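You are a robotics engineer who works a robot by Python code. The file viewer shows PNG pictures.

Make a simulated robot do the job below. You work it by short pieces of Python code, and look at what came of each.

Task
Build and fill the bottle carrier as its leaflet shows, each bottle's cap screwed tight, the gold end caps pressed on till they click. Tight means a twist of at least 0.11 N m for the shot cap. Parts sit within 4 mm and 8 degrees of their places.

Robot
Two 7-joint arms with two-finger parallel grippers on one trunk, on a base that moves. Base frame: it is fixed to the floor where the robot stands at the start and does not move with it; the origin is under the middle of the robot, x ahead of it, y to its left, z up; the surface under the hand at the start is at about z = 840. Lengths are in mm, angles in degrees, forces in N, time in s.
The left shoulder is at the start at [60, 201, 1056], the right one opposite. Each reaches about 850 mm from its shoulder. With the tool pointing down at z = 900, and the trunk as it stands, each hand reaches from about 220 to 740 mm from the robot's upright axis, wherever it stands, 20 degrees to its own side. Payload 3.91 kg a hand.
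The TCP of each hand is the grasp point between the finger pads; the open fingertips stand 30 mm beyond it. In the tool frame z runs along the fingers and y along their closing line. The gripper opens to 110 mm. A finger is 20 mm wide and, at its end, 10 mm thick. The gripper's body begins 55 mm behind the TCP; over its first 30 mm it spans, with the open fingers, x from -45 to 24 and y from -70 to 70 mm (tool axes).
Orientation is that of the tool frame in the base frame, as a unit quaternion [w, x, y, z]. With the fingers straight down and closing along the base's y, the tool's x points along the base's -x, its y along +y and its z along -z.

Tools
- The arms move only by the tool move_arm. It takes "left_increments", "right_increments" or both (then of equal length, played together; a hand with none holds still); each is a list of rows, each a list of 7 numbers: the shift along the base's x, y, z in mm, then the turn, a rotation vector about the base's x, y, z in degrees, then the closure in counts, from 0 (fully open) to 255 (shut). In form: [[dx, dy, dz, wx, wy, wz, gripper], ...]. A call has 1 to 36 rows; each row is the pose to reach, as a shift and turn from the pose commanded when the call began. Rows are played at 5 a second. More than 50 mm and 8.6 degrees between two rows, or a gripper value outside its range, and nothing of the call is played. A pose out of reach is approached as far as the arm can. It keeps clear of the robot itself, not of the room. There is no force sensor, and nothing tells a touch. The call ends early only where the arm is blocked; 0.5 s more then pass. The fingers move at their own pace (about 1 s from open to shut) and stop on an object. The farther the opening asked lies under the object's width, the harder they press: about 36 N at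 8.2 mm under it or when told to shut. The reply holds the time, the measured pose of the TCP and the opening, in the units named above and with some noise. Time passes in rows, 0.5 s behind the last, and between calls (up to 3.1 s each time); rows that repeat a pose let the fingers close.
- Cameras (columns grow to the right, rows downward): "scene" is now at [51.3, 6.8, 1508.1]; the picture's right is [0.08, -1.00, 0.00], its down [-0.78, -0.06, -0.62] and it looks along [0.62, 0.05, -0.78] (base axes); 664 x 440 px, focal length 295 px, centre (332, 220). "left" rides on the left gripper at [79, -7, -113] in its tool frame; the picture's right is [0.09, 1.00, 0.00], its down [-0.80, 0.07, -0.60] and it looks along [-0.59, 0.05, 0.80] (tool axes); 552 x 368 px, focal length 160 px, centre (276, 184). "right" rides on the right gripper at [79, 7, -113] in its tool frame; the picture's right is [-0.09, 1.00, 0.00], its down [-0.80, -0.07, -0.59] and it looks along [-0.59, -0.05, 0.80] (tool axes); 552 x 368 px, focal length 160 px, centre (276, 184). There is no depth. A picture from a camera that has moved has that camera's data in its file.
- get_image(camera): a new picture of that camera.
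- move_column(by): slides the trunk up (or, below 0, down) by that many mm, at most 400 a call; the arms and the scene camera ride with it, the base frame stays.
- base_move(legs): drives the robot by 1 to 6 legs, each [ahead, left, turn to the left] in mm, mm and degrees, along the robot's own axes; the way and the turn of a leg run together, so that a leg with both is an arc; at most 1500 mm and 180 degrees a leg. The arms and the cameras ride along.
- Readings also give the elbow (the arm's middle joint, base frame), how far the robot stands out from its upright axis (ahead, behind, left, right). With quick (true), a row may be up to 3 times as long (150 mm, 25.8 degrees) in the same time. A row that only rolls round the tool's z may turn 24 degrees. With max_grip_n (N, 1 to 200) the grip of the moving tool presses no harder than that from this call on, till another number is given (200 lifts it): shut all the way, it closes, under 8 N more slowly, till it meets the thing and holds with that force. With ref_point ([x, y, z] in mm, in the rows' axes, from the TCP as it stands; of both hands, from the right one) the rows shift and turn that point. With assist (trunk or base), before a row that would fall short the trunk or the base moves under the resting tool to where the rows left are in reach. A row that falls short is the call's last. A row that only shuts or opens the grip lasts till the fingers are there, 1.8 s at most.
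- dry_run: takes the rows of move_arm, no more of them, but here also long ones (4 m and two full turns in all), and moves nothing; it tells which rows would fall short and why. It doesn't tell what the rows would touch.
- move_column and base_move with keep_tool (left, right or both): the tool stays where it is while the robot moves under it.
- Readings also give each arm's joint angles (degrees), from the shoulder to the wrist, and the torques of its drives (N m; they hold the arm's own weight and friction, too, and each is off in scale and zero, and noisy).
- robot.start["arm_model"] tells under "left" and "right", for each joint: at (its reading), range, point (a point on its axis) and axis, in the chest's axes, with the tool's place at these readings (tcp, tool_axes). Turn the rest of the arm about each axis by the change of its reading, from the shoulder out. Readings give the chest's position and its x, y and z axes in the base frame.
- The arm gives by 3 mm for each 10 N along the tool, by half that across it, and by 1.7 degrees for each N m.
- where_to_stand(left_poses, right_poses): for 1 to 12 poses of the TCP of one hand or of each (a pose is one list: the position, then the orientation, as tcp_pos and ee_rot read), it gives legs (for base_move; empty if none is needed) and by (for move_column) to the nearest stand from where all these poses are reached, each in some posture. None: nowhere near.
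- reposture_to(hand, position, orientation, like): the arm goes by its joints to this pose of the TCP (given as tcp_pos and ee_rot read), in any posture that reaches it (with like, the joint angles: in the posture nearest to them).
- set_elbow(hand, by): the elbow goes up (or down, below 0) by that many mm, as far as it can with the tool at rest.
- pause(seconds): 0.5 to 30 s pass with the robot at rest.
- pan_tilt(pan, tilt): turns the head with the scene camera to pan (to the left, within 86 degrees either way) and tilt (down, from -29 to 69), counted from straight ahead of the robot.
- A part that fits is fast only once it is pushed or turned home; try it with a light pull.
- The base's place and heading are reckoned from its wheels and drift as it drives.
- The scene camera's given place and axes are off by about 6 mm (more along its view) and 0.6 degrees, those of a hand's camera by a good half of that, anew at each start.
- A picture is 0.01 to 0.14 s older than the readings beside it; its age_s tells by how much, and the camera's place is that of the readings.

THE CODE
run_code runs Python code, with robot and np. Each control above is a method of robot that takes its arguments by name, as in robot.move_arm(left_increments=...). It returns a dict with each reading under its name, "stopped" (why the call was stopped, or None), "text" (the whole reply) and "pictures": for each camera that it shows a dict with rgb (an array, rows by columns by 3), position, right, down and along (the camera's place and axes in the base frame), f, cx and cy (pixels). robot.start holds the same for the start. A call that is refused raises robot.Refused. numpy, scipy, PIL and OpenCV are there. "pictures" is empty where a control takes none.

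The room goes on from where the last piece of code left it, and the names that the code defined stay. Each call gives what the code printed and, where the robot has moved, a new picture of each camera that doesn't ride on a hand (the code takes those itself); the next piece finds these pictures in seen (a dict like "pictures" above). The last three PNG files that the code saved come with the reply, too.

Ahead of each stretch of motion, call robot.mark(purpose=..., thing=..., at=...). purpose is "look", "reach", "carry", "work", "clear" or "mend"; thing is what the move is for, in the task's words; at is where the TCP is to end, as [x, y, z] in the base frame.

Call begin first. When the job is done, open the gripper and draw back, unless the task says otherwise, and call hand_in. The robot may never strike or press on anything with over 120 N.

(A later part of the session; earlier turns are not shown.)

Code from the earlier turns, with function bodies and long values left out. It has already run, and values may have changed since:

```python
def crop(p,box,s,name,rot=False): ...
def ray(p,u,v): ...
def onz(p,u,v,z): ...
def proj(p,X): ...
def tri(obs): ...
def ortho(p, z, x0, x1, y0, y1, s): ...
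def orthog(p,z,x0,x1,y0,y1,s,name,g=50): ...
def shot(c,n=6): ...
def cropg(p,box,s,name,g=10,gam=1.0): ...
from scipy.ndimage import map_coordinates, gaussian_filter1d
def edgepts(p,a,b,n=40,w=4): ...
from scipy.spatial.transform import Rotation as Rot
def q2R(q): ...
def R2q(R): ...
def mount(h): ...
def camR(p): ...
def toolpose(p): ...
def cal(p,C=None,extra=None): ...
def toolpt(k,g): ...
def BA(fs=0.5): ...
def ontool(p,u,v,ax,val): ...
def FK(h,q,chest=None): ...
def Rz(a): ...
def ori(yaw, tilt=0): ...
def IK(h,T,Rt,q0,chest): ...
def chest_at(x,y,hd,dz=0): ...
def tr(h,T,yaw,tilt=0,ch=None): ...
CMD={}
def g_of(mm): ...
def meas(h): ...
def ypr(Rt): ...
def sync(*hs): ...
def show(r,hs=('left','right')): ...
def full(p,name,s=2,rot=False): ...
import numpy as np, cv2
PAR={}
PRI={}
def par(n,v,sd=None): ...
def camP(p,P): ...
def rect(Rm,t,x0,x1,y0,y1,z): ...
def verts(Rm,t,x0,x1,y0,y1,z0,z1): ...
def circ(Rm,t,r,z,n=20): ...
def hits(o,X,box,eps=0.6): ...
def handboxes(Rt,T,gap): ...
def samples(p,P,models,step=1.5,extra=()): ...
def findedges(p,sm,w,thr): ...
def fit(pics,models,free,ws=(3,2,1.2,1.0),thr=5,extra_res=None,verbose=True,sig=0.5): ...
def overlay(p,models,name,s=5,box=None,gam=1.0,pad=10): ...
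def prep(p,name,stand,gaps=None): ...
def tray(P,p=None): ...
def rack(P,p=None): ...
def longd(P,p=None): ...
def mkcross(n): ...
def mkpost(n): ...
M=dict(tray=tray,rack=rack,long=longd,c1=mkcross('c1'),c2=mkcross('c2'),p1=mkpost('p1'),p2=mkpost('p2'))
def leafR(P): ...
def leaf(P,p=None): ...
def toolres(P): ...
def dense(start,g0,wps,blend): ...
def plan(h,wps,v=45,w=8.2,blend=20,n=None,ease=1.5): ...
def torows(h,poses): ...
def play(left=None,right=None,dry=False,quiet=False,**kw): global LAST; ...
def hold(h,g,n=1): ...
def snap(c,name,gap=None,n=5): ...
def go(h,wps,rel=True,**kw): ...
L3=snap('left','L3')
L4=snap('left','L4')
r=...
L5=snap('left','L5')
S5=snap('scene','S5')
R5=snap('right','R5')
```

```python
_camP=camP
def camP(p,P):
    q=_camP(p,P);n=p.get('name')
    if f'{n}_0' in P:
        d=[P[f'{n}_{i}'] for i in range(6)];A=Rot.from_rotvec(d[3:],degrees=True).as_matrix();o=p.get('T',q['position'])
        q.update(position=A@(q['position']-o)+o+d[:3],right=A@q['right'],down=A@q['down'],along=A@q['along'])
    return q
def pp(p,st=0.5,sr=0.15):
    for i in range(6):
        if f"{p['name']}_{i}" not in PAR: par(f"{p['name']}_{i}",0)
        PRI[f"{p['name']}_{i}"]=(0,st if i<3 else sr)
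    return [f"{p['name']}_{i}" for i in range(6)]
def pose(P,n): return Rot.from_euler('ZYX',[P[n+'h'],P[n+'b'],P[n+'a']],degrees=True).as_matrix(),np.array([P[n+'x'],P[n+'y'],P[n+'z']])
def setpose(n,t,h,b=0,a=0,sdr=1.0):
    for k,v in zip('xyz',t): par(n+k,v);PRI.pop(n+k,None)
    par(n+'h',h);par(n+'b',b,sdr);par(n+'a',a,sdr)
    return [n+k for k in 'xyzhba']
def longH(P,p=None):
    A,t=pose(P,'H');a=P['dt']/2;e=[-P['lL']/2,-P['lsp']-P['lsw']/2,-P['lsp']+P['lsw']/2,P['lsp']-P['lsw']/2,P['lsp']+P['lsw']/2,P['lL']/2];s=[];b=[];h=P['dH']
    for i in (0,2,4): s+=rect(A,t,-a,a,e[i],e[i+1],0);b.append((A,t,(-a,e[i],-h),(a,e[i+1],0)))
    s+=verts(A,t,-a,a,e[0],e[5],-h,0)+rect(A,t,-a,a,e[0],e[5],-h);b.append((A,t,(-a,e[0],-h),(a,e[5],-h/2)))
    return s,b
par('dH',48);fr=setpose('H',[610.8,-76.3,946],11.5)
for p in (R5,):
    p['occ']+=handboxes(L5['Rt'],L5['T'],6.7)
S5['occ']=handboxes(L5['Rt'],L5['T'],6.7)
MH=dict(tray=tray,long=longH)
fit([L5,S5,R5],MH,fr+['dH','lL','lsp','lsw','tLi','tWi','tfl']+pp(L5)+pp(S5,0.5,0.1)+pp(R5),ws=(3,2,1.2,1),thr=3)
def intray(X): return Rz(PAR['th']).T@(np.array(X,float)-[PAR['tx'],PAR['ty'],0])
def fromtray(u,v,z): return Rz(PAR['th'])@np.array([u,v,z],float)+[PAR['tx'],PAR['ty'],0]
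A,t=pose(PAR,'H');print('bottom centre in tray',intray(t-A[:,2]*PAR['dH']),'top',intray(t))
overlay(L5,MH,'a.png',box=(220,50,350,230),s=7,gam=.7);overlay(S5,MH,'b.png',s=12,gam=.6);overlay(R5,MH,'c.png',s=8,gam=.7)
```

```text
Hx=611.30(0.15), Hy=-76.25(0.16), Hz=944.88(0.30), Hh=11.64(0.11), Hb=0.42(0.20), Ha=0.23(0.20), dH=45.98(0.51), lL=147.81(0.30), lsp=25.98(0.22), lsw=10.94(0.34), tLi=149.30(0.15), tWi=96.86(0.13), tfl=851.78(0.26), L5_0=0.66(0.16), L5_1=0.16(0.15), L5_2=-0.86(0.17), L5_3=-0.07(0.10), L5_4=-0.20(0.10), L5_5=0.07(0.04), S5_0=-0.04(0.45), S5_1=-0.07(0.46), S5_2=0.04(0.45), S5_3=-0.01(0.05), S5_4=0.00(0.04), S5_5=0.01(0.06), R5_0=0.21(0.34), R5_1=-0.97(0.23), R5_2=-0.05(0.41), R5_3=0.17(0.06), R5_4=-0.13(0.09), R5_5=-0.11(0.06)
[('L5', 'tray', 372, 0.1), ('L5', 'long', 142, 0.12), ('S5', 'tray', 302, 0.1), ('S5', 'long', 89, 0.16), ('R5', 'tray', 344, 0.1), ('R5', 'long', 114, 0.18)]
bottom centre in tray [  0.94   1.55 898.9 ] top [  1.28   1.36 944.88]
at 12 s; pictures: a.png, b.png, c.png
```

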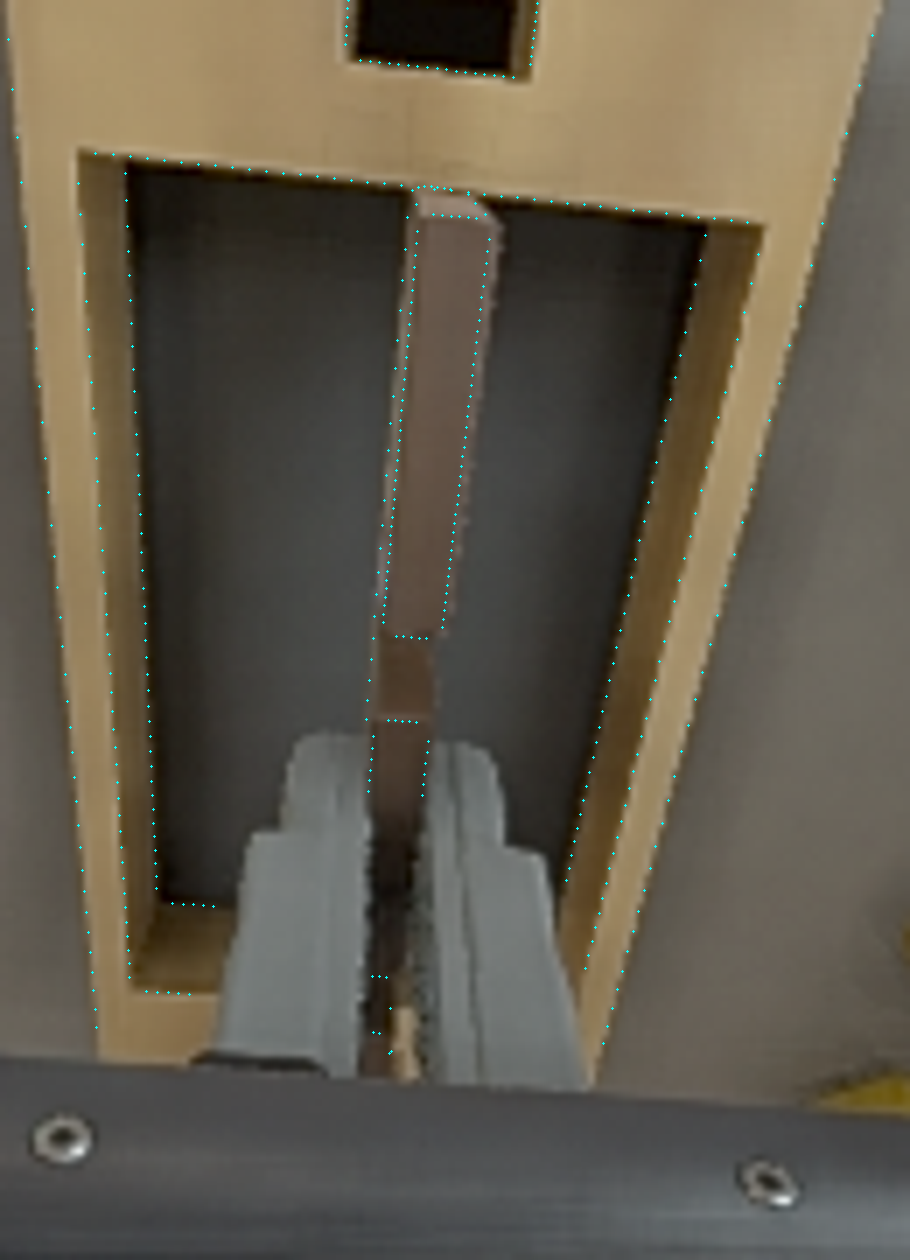

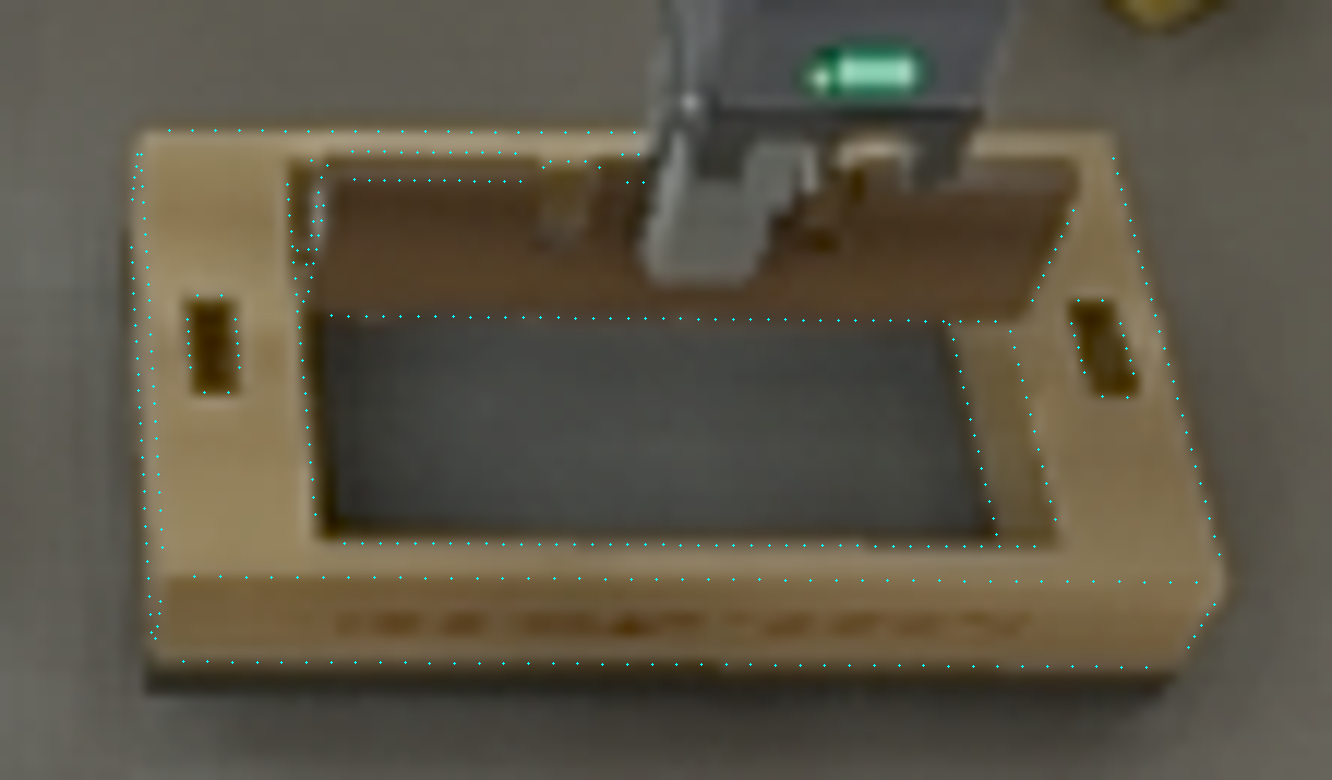

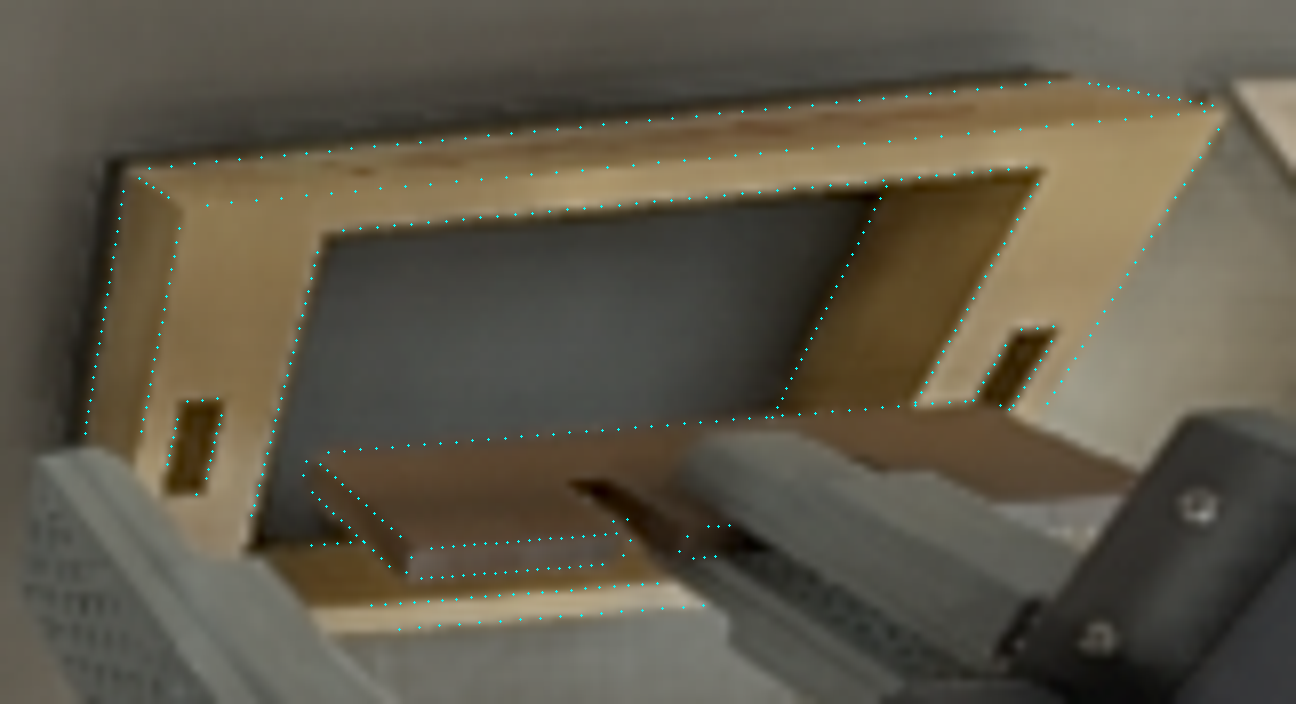

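```python
PAR['dt']=8
fit([L5,S5,R5],MH,fr+['dH','lL','lsp','lsw','dt']+pp(L5)+pp(S5,0.5,0.1)+pp(R5),ws=(1.5,1),thr=3)
A,t=pose(PAR,'H');b=t-A[:,2]*PAR['dH'];print('bottom centre in tray',intray(b),'top',intray(t))
def retarget(h,Acur,pcur,Anew,pnew):
    # rigid move of the commanded pose that takes a held thing from (Acur,pcur) to (Anew,pnew)
    D=Anew@Acur.T;T,Rt=CMD[h];return pnew+D@(T-pcur),D@Rt
T,Rt=retarget('left',A,b,Rz(PAR['th']),fromtray(0,0,888))
r=go('left',[(T,Rt,255)],rel=False,v=10)
L6=snap('left','L6');S6=snap('scene','S6');R6=snap('right','R6')
R6['occ']+=handboxes(L6['Rt'],L6['T'],6.7);S6['occ']=handboxes(L6['Rt'],L6['T'],6.7)
fr=setpose('H',fromtray(0,0,888+PAR['dH']),PAR['th'])
fit([L6,S6,R6],MH,fr+pp(L6)+pp(S6,0.5,0.1)+pp(R6),ws=(2,1.2,1),thr=3)
A,t=pose(PAR,'H');b=t-A[:,2]*PAR['dH'];print('bottom centre in tray',intray(b),'top',intray(t))
overlay(L6,MH,'a.png',box=(240,50,340,150),s=12,gam=.7)
```

```text
Hx=611.56(0.15), Hy=-76.12(0.15), Hz=945.01(0.30), Hh=11.79(0.11), Hb=-0.42(0.21), Ha=0.48(0.20), dH=46.11(0.51), lL=147.44(0.29), lsp=26.00(0.20), lsw=11.09(0.33), dt=8.86(0.10), L5_0=0.76(0.16), L5_1=0.15(0.14), L5_2=-0.85(0.14), L5_3=-0.05(0.10), L5_4=-0.14(0.10), L5_5=0.07(0.04), S5_0=-0.05(0.45), S5_1=-0.06(0.46), S5_2=-0.01(0.45), S5_3=-0.02(0.05), S5_4=0.00(0.04), S5_5=0.02(0.06), R5_0=0.17(0.34), R5_1=-0.98(0.22), R5_2=-0.03(0.41), R5_3=0.17(0.06), R5_4=-0.14(0.09), R5_5=-0.11(0.06)
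[('L5', 'tray', 370, 0.11), ('L5', 'long', 151, 0.21), ('S5', 'tray', 301, 0.12), ('S5', 'long', 91, 0.19), ('R5', 'tray', 343, 0.1), ('R5', 'long', 115, 0.16)]
bottom centre in tray [  1.89   1.82 898.9 ] top [  1.56   1.44 945.01]
t 12.9 stopped None
left read [610.8 -78.6 947.6] cam [610.22 -80.81 946.37] ypr [-78.6   -0.66  -0.45] gap 6.7 q [-32.  63.  13.  63. -28.  70. -34.] elbow [ 401.  131. 1257.]
   dev [ 1.1  -1.39  1.25] read-dev [1.68 0.81 2.48] rot [-0.19 -0.   -0.24] tq [ -4.44 -13.13   2.13  -6.73   0.02  -0.2    0.06]
base [108.9, -14.7, 8.1] chest [106.6, -12.5, 1056.3]
Hx=610.59(0.15), Hy=-77.18(0.14), Hz=933.79(0.30), Hh=12.34(0.11), Hb=-0.44(0.19), Ha=0.77(0.21), L6_0=0.71(0.15), L6_1=1.30(0.12), L6_2=-0.34(0.13), L6_3=0.06(0.09), L6_4=-0.15(0.10), L6_5=0.07(0.04), S6_0=-0.07(0.45), S6_1=-0.06(0.46), S6_2=-0.07(0.45), S6_3=-0.02(0.05), S6_4=0.01(0.04), S6_5=0.03(0.06), R6_0=0.12(0.34), R6_1=-0.83(0.23), R6_2=0.06(0.41), R6_3=0.15(0.06), R6_4=-0.15(0.09), R6_5=-0.12(0.06)
[('L6', 'tray', 377, 0.1), ('L6', 'long', 145, 0.28), ('S6', 'tray', 321, 0.11), ('S6', 'long', 93, 0.16), ('R6', 'tray', 319, 0.1), ('R6', 'long', 107, 0.17)]
bottom centre in tray [  0.74   1.21 887.68] top [  0.39   0.59 933.79]
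at 13 s; pictures: scene, a.png
```

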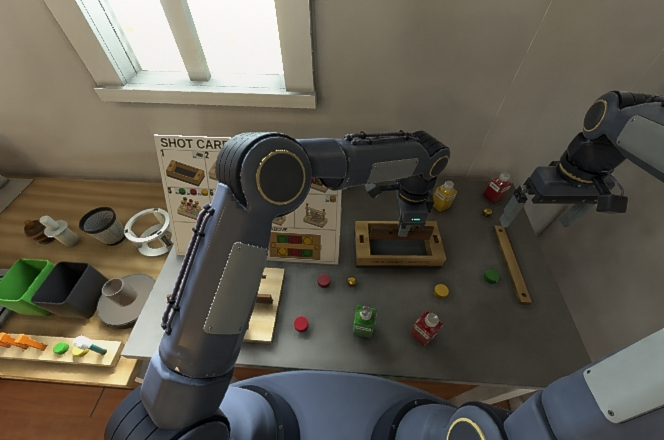

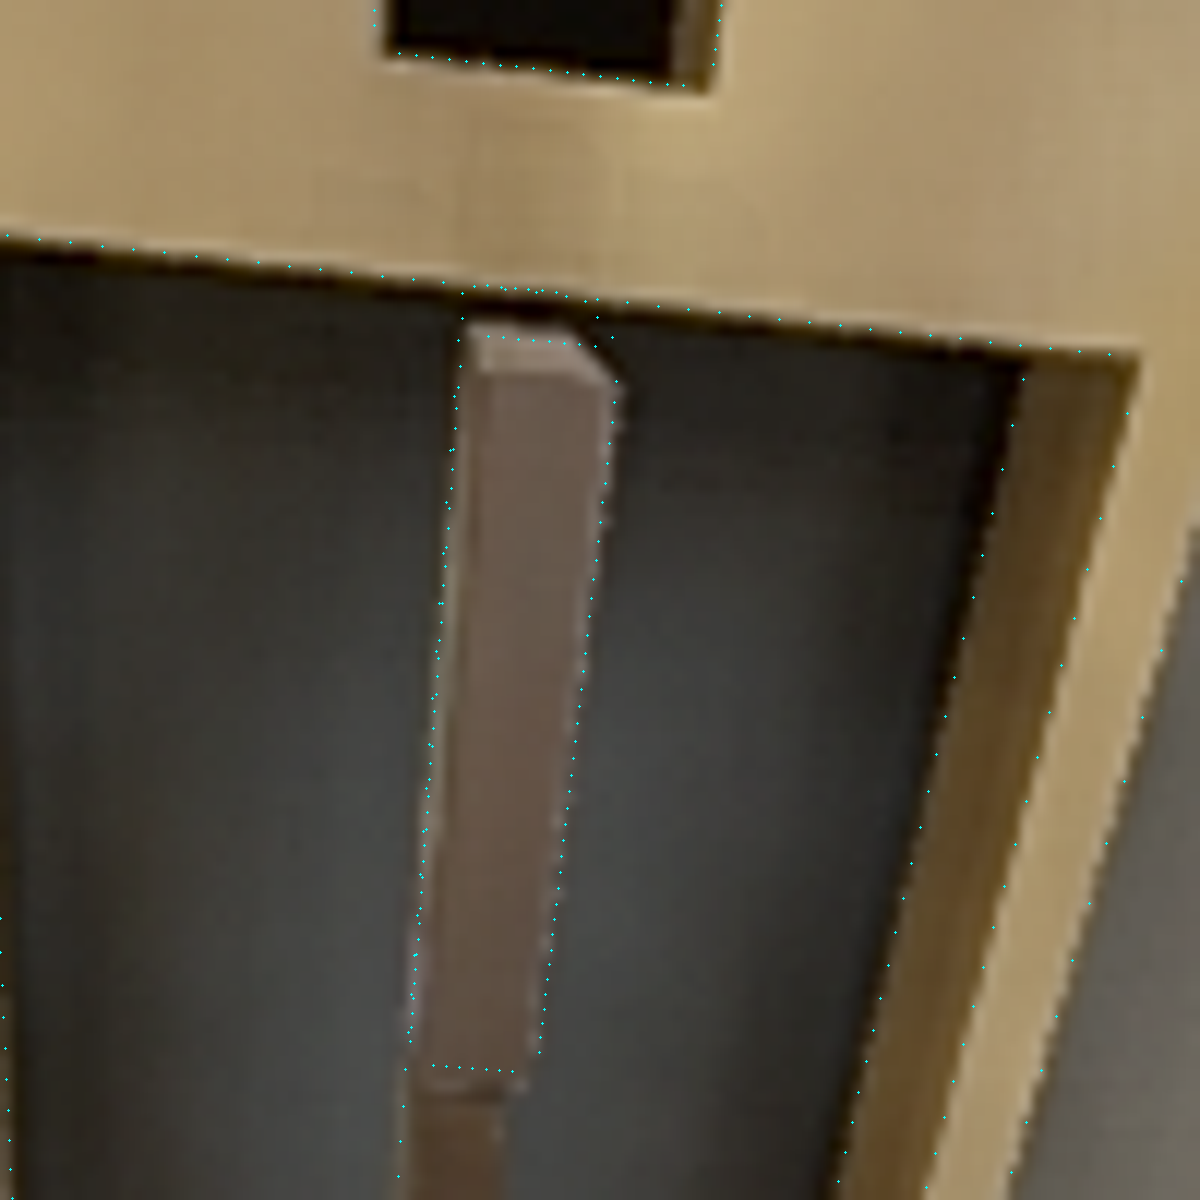

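```python
def profile(p,A,B,side=None,n=400):
    q=camP(p,PAR);k=np.linspace(0,1,n);X=np.array(A)[None]+k[:,None]*(np.array(B)-np.array(A));pr=0
    offs=[np.zeros(3)] if side is None else [np.array(side)*s for s in np.linspace(-1,1,7)]
    for o in offs:
        uv=(proj(q,X+o)-.5).astype(np.float32);pr=pr+cv2.remap(p['f32'],uv[None,:,0],uv[None,:,1],cv2.INTER_CUBIC)[0]/len(offs)
    return k,pr
def edges1(p,A,B,a,b,side=None,thr=4):
    k,pr=profile(p,A,B,side);q=camP(p,PAR);l=np.linalg.norm(proj(q,A)-proj(q,B));sp=len(k)/l
    d=gaussian_filter1d(pr,max(1,.3*sp),axis=0,order=1)*sp;G=np.linalg.norm(d,axis=1)
    return [(round(a+(b-a)*k[i],2),int(G[i]*np.sign(d[i].sum()))) for i in range(1,len(k)-1) if G[i]>=G[i-1] and G[i]>G[i+1] and G[i]>thr]
eu=Rz(PAR['th'])[:,0];ev=Rz(PAR['th'])[:,1]
for p,zb in ((L5,898.9),(L6,887.7)):
    print(p['name'],'cam in tray',intray(camP(p,PAR)['position']))
    print(' rim',edges1(p,fromtray(15,68,885.4),fromtray(15,80,885.4),68,80,eu*4))
    print(' bottom',edges1(p,fromtray(0,64,zb),fromtray(0,80,zb),64,80,eu*2))
    print(' top',edges1(p,fromtray(0,66,zb+46),fromtray(0,80,zb+46),66,80,eu*2))
    print(' slot',edges1(p,fromtray(0,15,zb+46),fromtray(0,36,zb+46),15,36,eu*2,2))
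    for v in (60,38):
        print(' across',v,edges1(p,fromtray(-10,v,zb+46),fromtray(10,v,zb+46),-10,10,ev*4))
    print(' walls',edges1(p,fromtray(-60,55,885.4),fromtray(-43,55,885.4),-60,-43,ev*4,8),edges1(p,fromtray(43,55,885.4),fromtray(60,55,885.4),43,60,ev*4,8))
for p,zb in ((S5,898.9),(S6,887.7)):
    print(p['name'],edges1(p,fromtray(-4,-82,zb+20),fromtray(-4,-66,zb+20),-82,-66,[0,0,10],2),edges1(p,fromtray(-25,-82,885.4),fromtray(-25,-66,885.4),-82,-66,eu*10,2))
for p,zb in ((R5,898.9),(R6,887.7)):
    print(p['name'],edges1(p,fromtray(0,-82,zb+46),fromtray(0,-66,zb+46),-82,-66,eu*2,2))
```

```text
L5 cam in tray [  -4.93   82.86 1073.9 ]
 rim [(np.float64(68.93), -6), (np.float64(71.49), -9), (np.float64(73.08), -11), (np.float64(74.65), 128), (np.float64(76.09), -16), (np.float64(77.71), 5), (np.float64(79.52), 4)]
 bottom [(np.float64(67.73), -4), (np.float64(71.18), -8), (np.float64(72.22), 43), (np.float64(73.5), 8), (np.float64(74.47), -22), (np.float64(75.51), 35), (np.float64(76.67), -11), (np.float64(77.71), 4), (np.float64(78.68), 9)]
 top [(np.float64(74.25), -7), (np.float64(75.09), 60), (np.float64(76.74), -55), (np.float64(77.47), 58), (np.float64(78.18), -12), (np.float64(79.68), 14)]
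 slot [(np.float64(20.37), -2), (np.float64(21.63), 28), (np.float64(22.84), -22), (np.float64(24.21), -2), (np.float64(29.05), -2), (np.float64(30.42), 4), (np.float64(31.63), -3), (np.float64(32.74), 15)]
 across 60 [(np.float64(-4.19), -6), (np.float64(-3.08), 61), (np.float64(-2.08), -42), (np.float64(-1.08), 12), (np.float64(4.99), 17), (np.float64(6.04), -42)]
 across 38 [(np.float64(-3.33), 37), (np.float64(-2.23), -34), (np.float64(-1.03), 5), (np.float64(4.84), 10), (np.float64(5.94), -17)]
 walls [(np.float64(-58.08), -12), (np.float64(-56.38), 76), (np.float64(-54.8), -9), (np.float64(-50.07), 21), (np.float64(-48.62), -79)] [(np.float64(48.54), 108), (np.float64(50.29), -16), (np.float64(54.76), 12), (np.float64(56.42), -81), (np.float64(58.21), 10)]
L6 cam in tray [  -6.56   81.22 1062.94]
 rim [(np.float64(73.17), -13), (np.float64(74.71), 133), (np.float64(76.03), -20)]
 bottom [(np.float64(68.57), -7), (np.float64(69.61), 49), (np.float64(71.06), 19), (np.float64(72.42), -102), (np.float64(74.79), 120), (np.float64(75.95), -22), (np.float64(77.39), 5)]
 top [(np.float64(71.93), -5), (np.float64(72.77), 51), (np.float64(73.72), 6), (np.float64(74.63), -97), (np.float64(76.49), 117), (np.float64(77.47), -21), (np.float64(78.56), 8)]
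 slot [(np.float64(16.32), 2), (np.float64(17.84), -2), (np.float64(19.05), 24), (np.float64(20.32), -22), (np.float64(25.42), 2), (np.float64(27.42), 3), (np.float64(28.21), 4), (np.float64(29.21), -14), (np.float64(30.26), 17), (np.float64(31.63), 4), (np.float64(34.42), 2)]
 across 60 [(np.float64(-5.89), -6), (np.float64(-4.79), 63), (np.float64(-3.73), -36), (np.float64(-2.68), 13), (np.float64(3.38), 16), (np.float64(4.44), -48), (np.float64(5.49), 5)]
 across 38 [(np.float64(-6.14), -4), (np.float64(-4.99), 38), (np.float64(-3.83), -31), (np.float64(-2.68), 5), (np.float64(3.33), 13), (np.float64(4.39), -25), (np.float64(5.39), 4)]
 walls [(np.float64(-58.04), -12), (np.float64(-56.42), 84), (np.float64(-54.97), -11), (np.float64(-50.03), 17), (np.float64(-48.62), -70), (np.float64(-46.58), -8)] [(np.float64(45.26), 8), (np.float64(48.45), 110), (np.float64(50.07), -14), (np.float64(54.8), 16), (np.float64(56.34), -97), (np.float64(57.91), 14)]
S5 [(np.float64(-80.68), -2), (np.float64(-75.58), 2), (np.float64(-71.45), -42), (np.float64(-67.24), 4)] [(np.float64(-78.07), 9), (np.float64(-74.46), -35), (np.float64(-70.81), 4)]
S6 [(np.float64(-79.99), 18), (np.float64(-74.9), -37), (np.float64(-70.41), 4)] [(np.float64(-78.35), 5), (np.float64(-74.5), -33), (np.float64(-70.89), 4), (np.float64(-67.8), -2)]
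R5 [(np.float64(-81.28), 3), (np.float64(-77.55), -13), (np.float64(-73.1), 40), (np.float64(-68.89), -5)]
R6 [(np.float64(-79.67), 9), (np.float64(-74.02), 24), (np.float64(-71.33), -4), (np.float64(-66.88), 5)]
at 13 s; pictures: none, as the robot has not moved
```

```python
T,Rt=CMD['left'];d=0.8*ev+0.2*eu
r=go('left',[(T+d+[0,0,-1.5],Rt,255),(T+d+[0,0,-36.8],Rt,255)],rel=False,v=8,blend=1)
L7=snap('left','L7');S7=snap('scene','S7');R7=snap('right','R7')
fit([L7],{'tray':tray},pp(L7,1,.2),ws=(3,1.5,1),thr=6)
zb=851.8
print(' top',edges1(L7,fromtray(0,66,zb+46),fromtray(0,80,zb+46),66,80,eu*2))
print(' slot',edges1(L7,fromtray(0,15,zb+46),fromtray(0,36,zb+46),15,36,eu*2,2))
for v in (66,38): print(' across',v,edges1(L7,fromtray(-10,v,zb+46),fromtray(10,v,zb+46),-10,10,ev*4))
setpose('H',fromtray(0,0,zb+46),PAR['th']);PAR['dt']=8;PAR['lL']=146.5;PAR['dH']=46
overlay(L7,MH,'a.png',box=(190,20,400,230),s=6,gam=.7);overlay(S7,MH,'b.png',s=12,gam=.6)
```

```text
t 14.4 stopped None
left read [611.8 -77.6 910.7] cam [611.24 -79.59 909.78] ypr [-78.62  -0.6   -0.46] gap 6.7 q [-32.  66.  12.  65. -29.  66. -33.] elbow [ 410.  132. 1241.]
   dev [ 2.08 -1.    1.46] read-dev [2.64 0.99 2.38] rot [-0.12  0.03 -0.26] tq [ -4.02 -12.51   1.65  -6.49  -0.08  -0.14   0.06]
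base [108.9, -14.7, 8.1] chest [106.6, -12.5, 1056.3]
L7_0=-0.14(0.12), L7_1=1.01(0.07), L7_2=0.23(0.12), L7_3=0.00(0.10), L7_4=-0.06(0.12), L7_5=0.09(0.04)
[('L7', 'tray', 362, 0.11)]
 top [(np.float64(72.46), 5), (np.float64(73.44), -32), (np.float64(74.53), 21), (np.float64(75.68), 65), (np.float64(76.49), -14), (np.float64(77.23), 9), (np.float64(78.7), 4)]
 slot [(np.float64(17.21), 2), (np.float64(18.68), -3), (np.float64(20.0), 27), (np.float64(21.21), -23), (np.float64(24.47), -2), (np.float64(26.63), 2), (np.float64(28.47), 2), (np.float64(29.79), 2), (np.float64(32.05), 9), (np.float64(34.89), 2)]
 across 66 [(np.float64(-7.69), -4), (np.float64(-5.59), -7), (np.float64(-4.44), 60), (np.float64(-3.53), -11), (np.float64(-2.78), 26), (np.float64(3.63), 20), (np.float64(4.74), -77), (np.float64(6.09), 7)]
 across 38 [(np.float64(-8.5), -4), (np.float64(-5.99), -7), (np.float64(-4.64), 59), (np.float64(-3.53), -19), (np.float64(-2.63), 7), (np.float64(3.58), 13), (np.float64(4.69), -38), (np.float64(5.84), 5)]
at 14 s; pictures: scene, a.png, b.png
```

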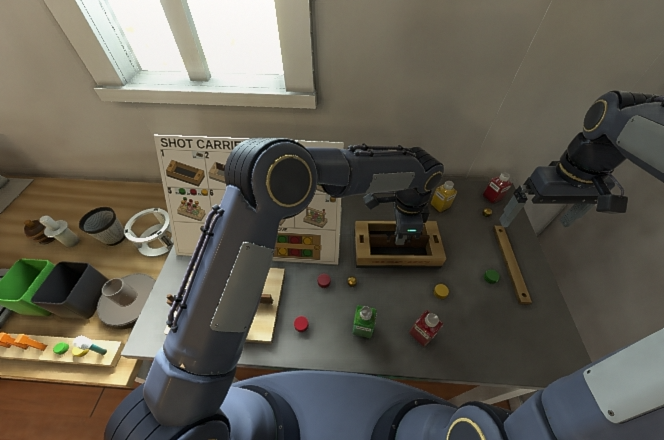

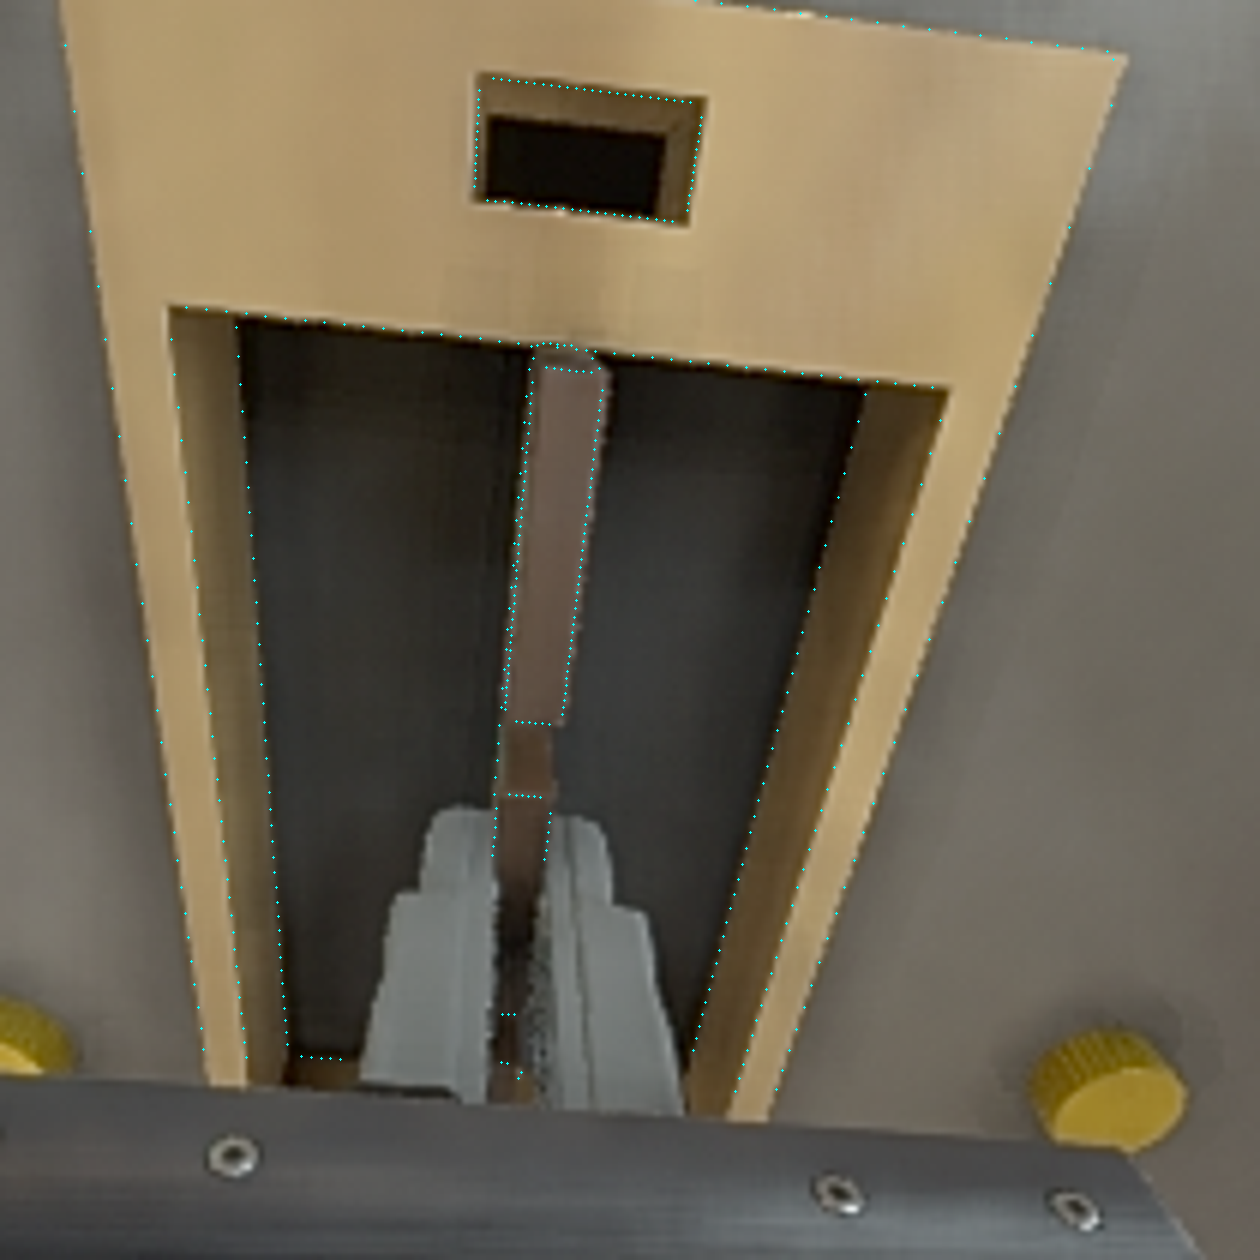

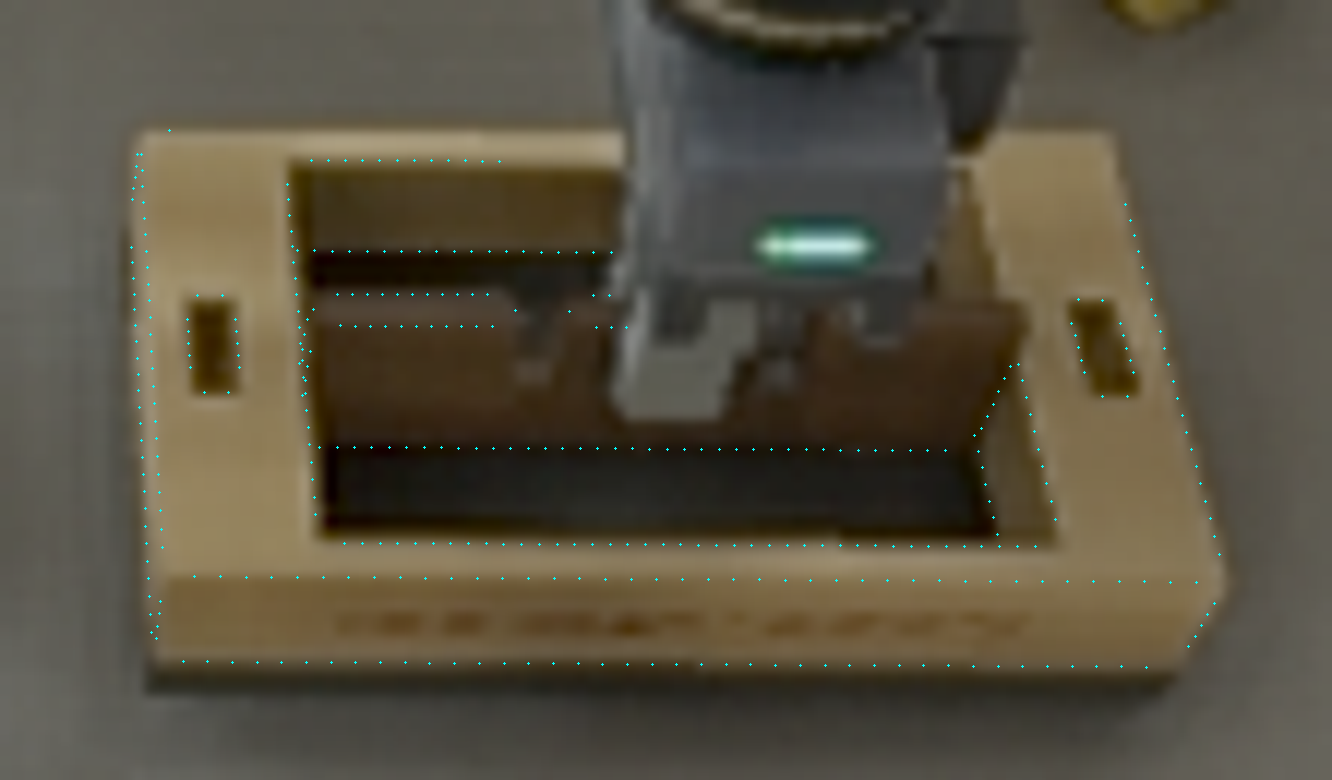

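```python
T,Rt=CMD['left']
r=play(left=[(T+[0,0,-2],Rt,255)])
robot.mark(purpose='clear',thing='long divider',at=list(T+[0,0,45]))
r=play(left=hold('left',g_of(26)))
def tip(P,Rt): return np.array(P,float)-30*Rt[:,2]
rv=Rz(PAR['rh'])[:,1];ru=Rz(PAR['rh'])[:,0]
Rc1=ori(PAR['rh']-90,-8);Tc1=tip(np.array([PAR['c1x'],PAR['c1y'],872])-28*rv,Rc1);print(Tc1)
OFF={'left':np.array([1.5,0.3,1.3]),'right':np.array([-0.3,-0.5,0.3])}
robot.mark(purpose='reach',thing='cross divider',at=list(Tc1))
r=go('left',[(T+[0,0,50],Rt,g_of(26)),([470,-10,985],ori(-80,-3),g_of(26)),(Tc1-OFF['left']+[5,-25,45],Rc1,g_of(26)),(Tc1-OFF['left']+[0,0,30],Rc1,g_of(26))],rel=False,blend=20,v=42,ease=2.5)
```

```text
t 14.8 stopped None
left read [611.7 -77.8 910.3] cam [610.9  -80.49 909.97] ypr [-78.68  -0.3   -0.34] gap 6.7 q [-32.  66.  12.  65. -29.  66. -33.] elbow [ 409.  130. 1244.]
   dev [ 1.74 -1.9   3.65] read-dev [2.54 0.79 3.98] rot [ 0.2  -0.04 -0.32] tq [ -3.57 -11.28   1.26  -5.31  -0.01  -0.19   0.05]
base [108.9, -14.7, 8.1] chest [106.4, -12.6, 1056.4]
t 15.7 stopped None
left read [611.1 -77.7 907.5] cam [610.14 -78.82 906.67] ypr [-78.55  -0.67  -0.53] gap 26.1 q [-31.  66.  12.  65. -29.  66. -33.] elbow [ 409.  132. 1242.]
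   dev [ 0.98 -0.24  0.35] read-dev [1.94 0.89 1.18] rot [-0.2   0.07 -0.2 ] tq [ -4.15 -13.87   2.47  -6.57   0.05  -0.21   0.05]
base [108.9, -14.6, 8.1] chest [106.7, -12.5, 1056.2]
[394.73 200.02 901.71]
t 19.3 stopped None
left read [395.4 201.3 931. ] cam [394.37 198.88 929.35] ypr [-82.18   7.81  -0.19] gap 26.1 q [-14.  19.   5. 130. -39.  48. -41.] elbow [ 229.  298. 1365.]
   dev [ 1.13 -0.84 -1.05] read-dev [2.17 1.58 0.59] rot [-0.22  0.16 -0.37] tq [-2.54 -5.62  1.11 -4.49 -0.08 -0.05  0.05]
base [108.9, -14.7, 8.1] chest [106.9, -12.4, 1055.8]
at 19 s; pictures: scene
```

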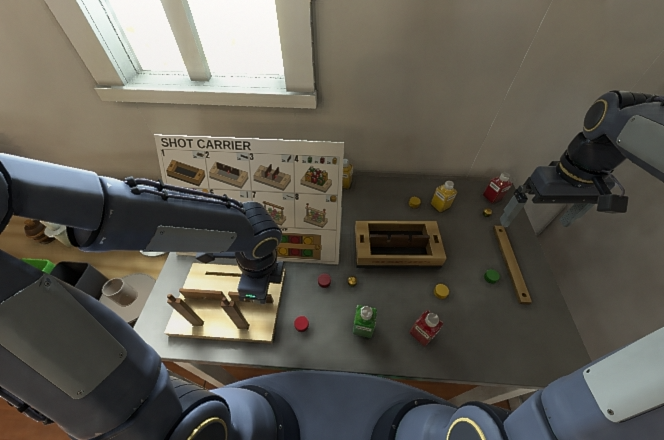

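```python
L8=snap('left','L8');S8=snap('scene','S8');R8=snap('right','R8')
MR={k:M[k] for k in ('rack','c1','c2','p1','p2')}
PAR['dt']=7.4
fit([L8],MR,pp(L8,1,.2),ws=(3,1.5,1),thr=6)
PAR['dt']=8
overlay(L8,MR,'a.png',box=(130,20,400,230),s=5);overlay(S8,MH,'b.png',s=12,gam=.6);overlay(R8,MH,'c.png',s=8,gam=.6)
```

```text
L8_0=0.09(0.06), L8_1=0.01(0.06), L8_2=1.39(0.12), L8_3=0.20(0.05), L8_4=-0.08(0.05), L8_5=0.18(0.05)
[('L8', 'rack', 74, 0.3), ('L8', 'c1', 138, 0.33), ('L8', 'c2', 67, 0.42), ('L8', 'p1', 227, 0.22), ('L8', 'p2', 28, 0.16)]
at 19 s; pictures: a.png, b.png, c.png
```

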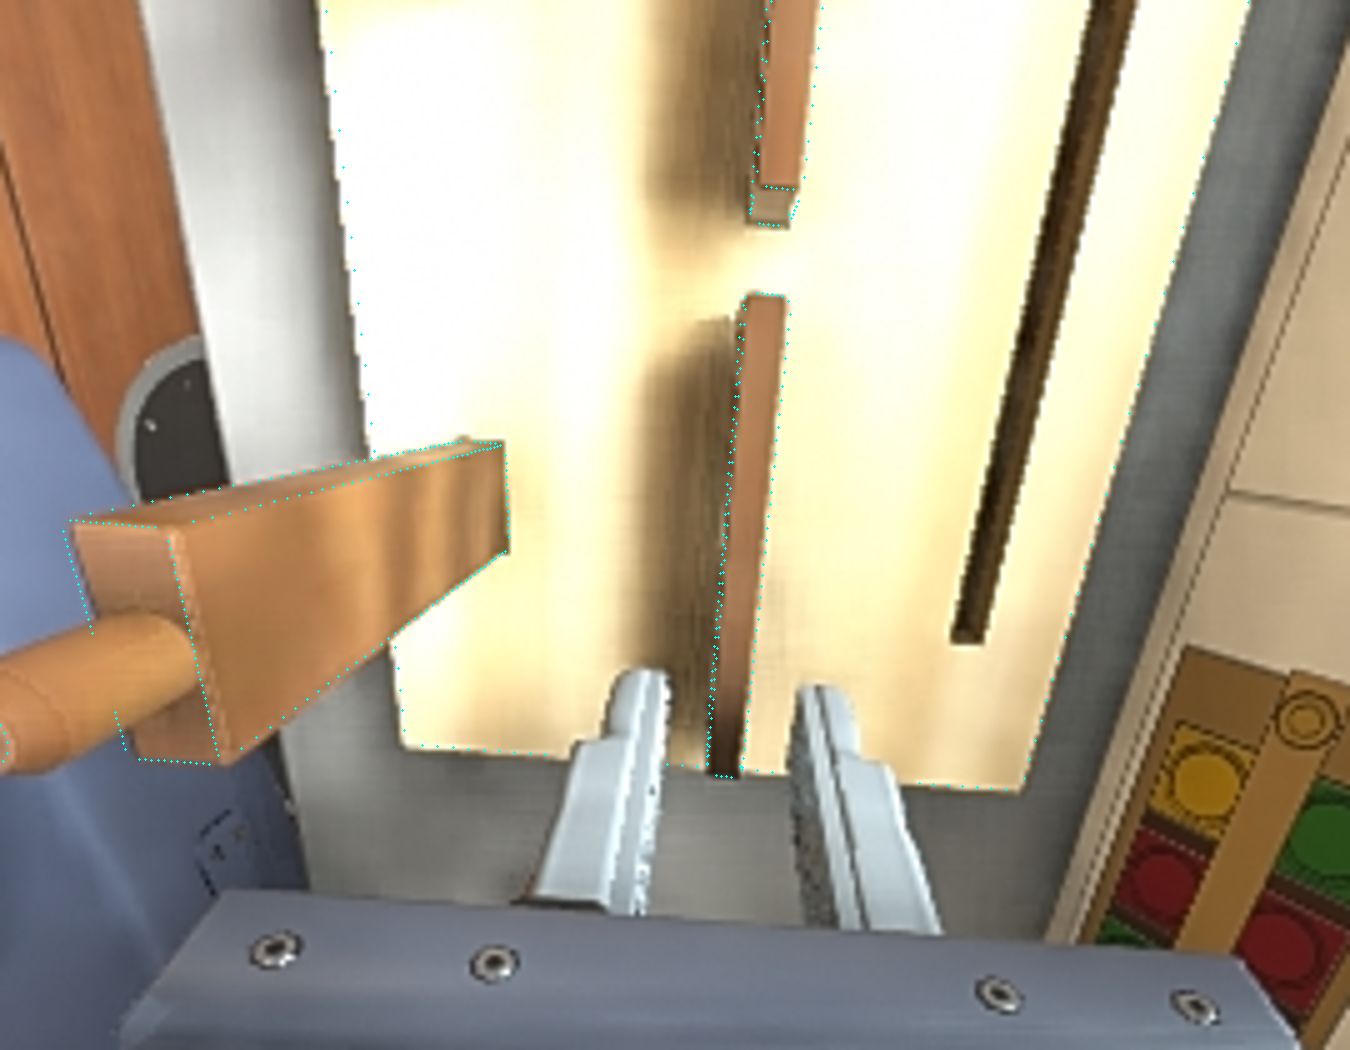

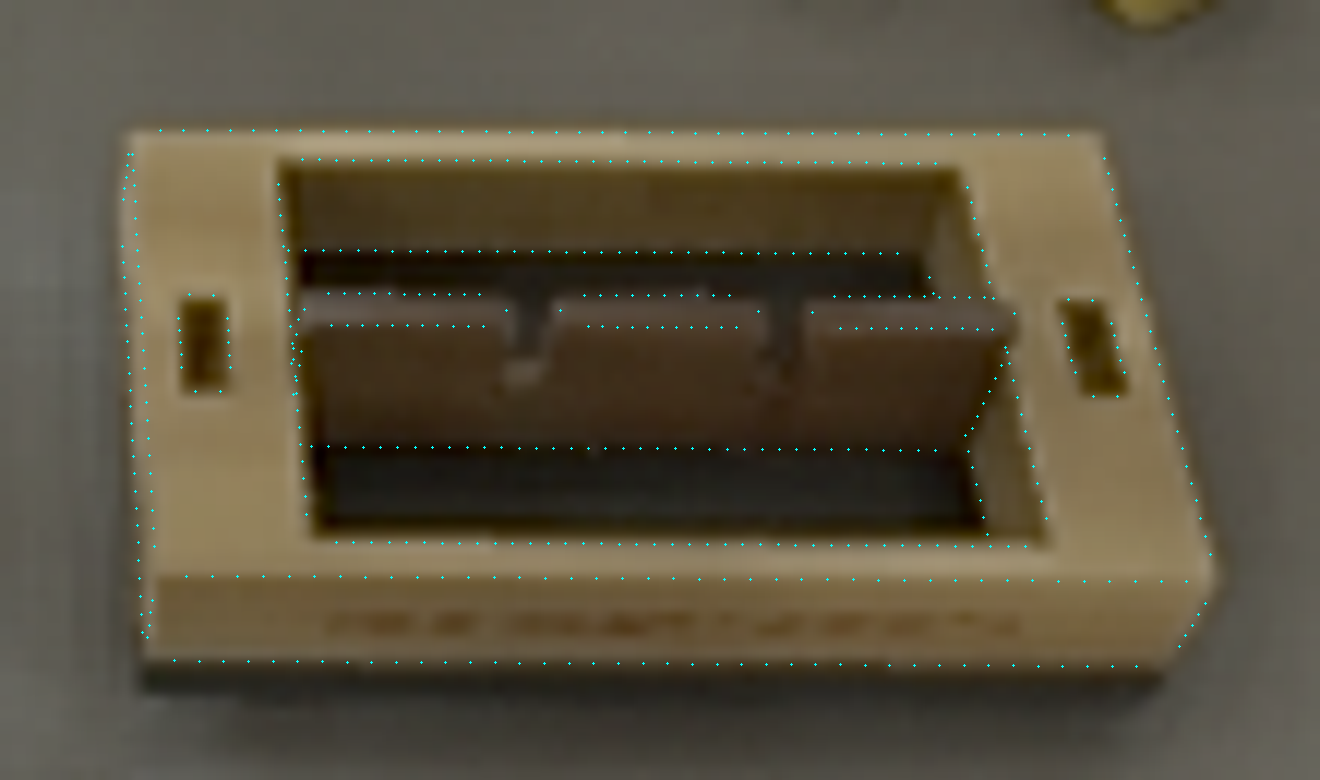

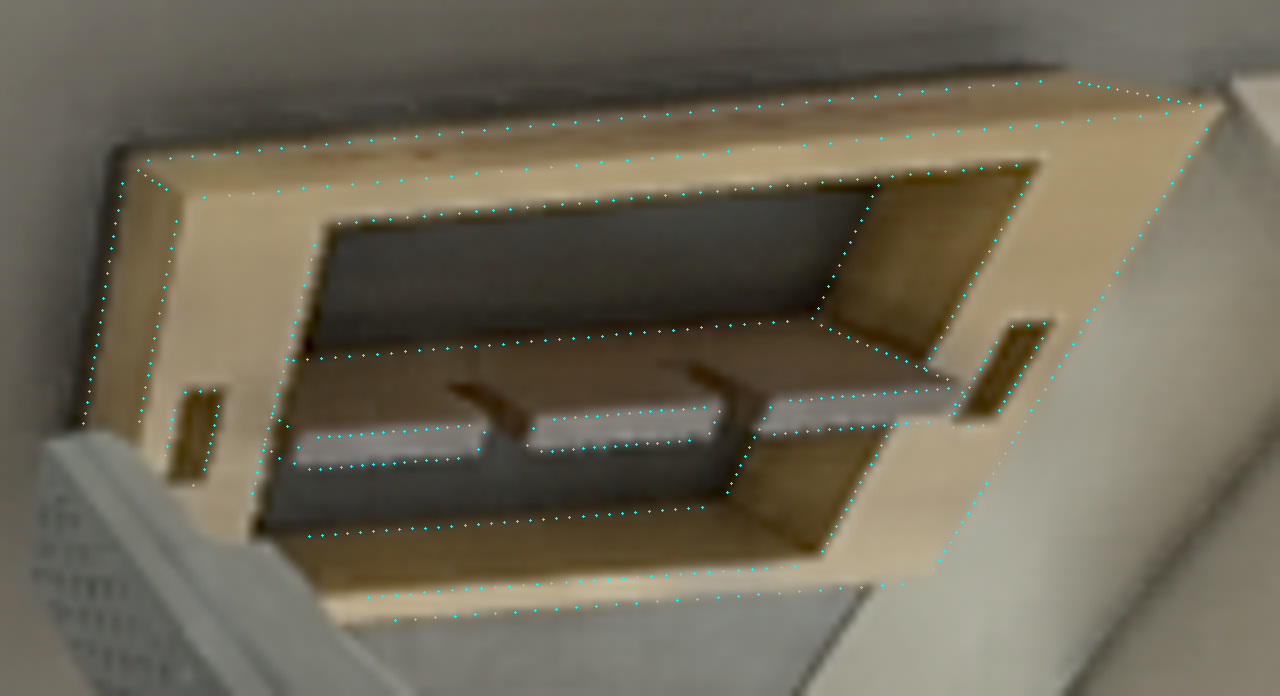

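```python
def truepose(p):
    n=p['name'];d=[PAR.get(f'{n}_{i}',0) for i in range(6)]
    return Rot.from_rotvec(d[3:],degrees=True).as_matrix()@p['Rt'],p['T']+d[:3]
A,t=truepose(L8);T,Rt=retarget('left',A,t,Rc1,Tc1)
r=go('left',[(T,Rt,g_of(22))],rel=False,v=15)
r=play(left=hold('left',255))
L9=snap('left','L9')
fit([L9],{k:M[k] for k in ('rack','c2','p1','p2')},pp(L9,1,.2),ws=(3,1.5,1),thr=6)
overlay(L9,MR,'a.png',box=(130,20,400,230),s=5)
Rtr=ori(PAR['th'],-8)
if 3<r['left_finger_gap']<9:
    Tt=tip(fromtray(28,-26,897.8-18),Rtr);print(Tt)
    robot.mark(purpose='carry',thing='cross divider',at=list(Tt))
    T,Rt=CMD['left']
    r=go('left',[(T+[0,0,45],Rt,255),(T+[25,-70,75],Rz(12)@Rt,255),([520,-60,985],ori(-25,-8),255),(Tt-OFF['left']+[0,0,56],Rtr,255)],rel=False,blend=20,v=42,ease=2.5)
```

```text
t 20.5 stopped None
left read [394.2 201.1 902.7] cam [393.95 198.72 902.25] ypr [-81.72   7.88  -0.34] gap 22.7 q [-14.  24.   2. 132. -44.  42. -37.] elbow [ 255.  288. 1358.]
   dev [ 0.45 -2.13  0.88] read-dev [0.7  0.25 1.33] rot [-0.19  0.4  -0.07] tq [-2.31 -6.36  1.36 -3.83 -0.05  0.    0.02]
base [108.9, -14.7, 8.1] chest [107.0, -12.4, 1055.8]
t 21.3 stopped None
left read [396.4 201.3 902.1] cam [395.07 200.69 902.03] ypr [-81.74   8.    -0.25] gap 7.2 q [-14.  24.   2. 131. -43.  43. -37.] elbow [ 258.  290. 1360.]
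   dev [ 1.57 -0.16  0.66] read-dev [2.9  0.45 0.73] rot [-0.06  0.33 -0.11] tq [-2.5  -6.48  1.32 -3.98 -0.03  0.02  0.03]
base [108.9, -14.7, 8.1] chest [107.0, -12.4, 1055.8]
L9_0=0.06(0.07), L9_1=-1.23(0.07), L9_2=0.03(0.06), L9_3=-0.42(0.05), L9_4=-0.13(0.05), L9_5=-0.08(0.05)
[('L9', 'rack', 72, 0.31), ('L9', 'c2', 59, 0.31), ('L9', 'p1', 176, 0.31)]
[647.12 -96.76 909.51]
t 25.7 stopped None
left read [648.2 -96.3 965.4] cam [647.51 -97.91 965.13] ypr [11.69  7.76 -0.05] gap 7.2 q [-38.  74.  -2.  36.  -8.  88.  44.] elbow [ 411.   73. 1211.]
   dev [ 1.9  -0.85  0.92] read-dev [2.58 0.76 1.19] rot [ 0.   -0.25 -0.03] tq [ -4.18 -14.99   0.68  -7.67   0.13  -0.06   0.01]
base [108.9, -14.7, 8.1] chest [106.1, -14.7, 1056.2]
at 26 s; pictures: scene, a.png
```

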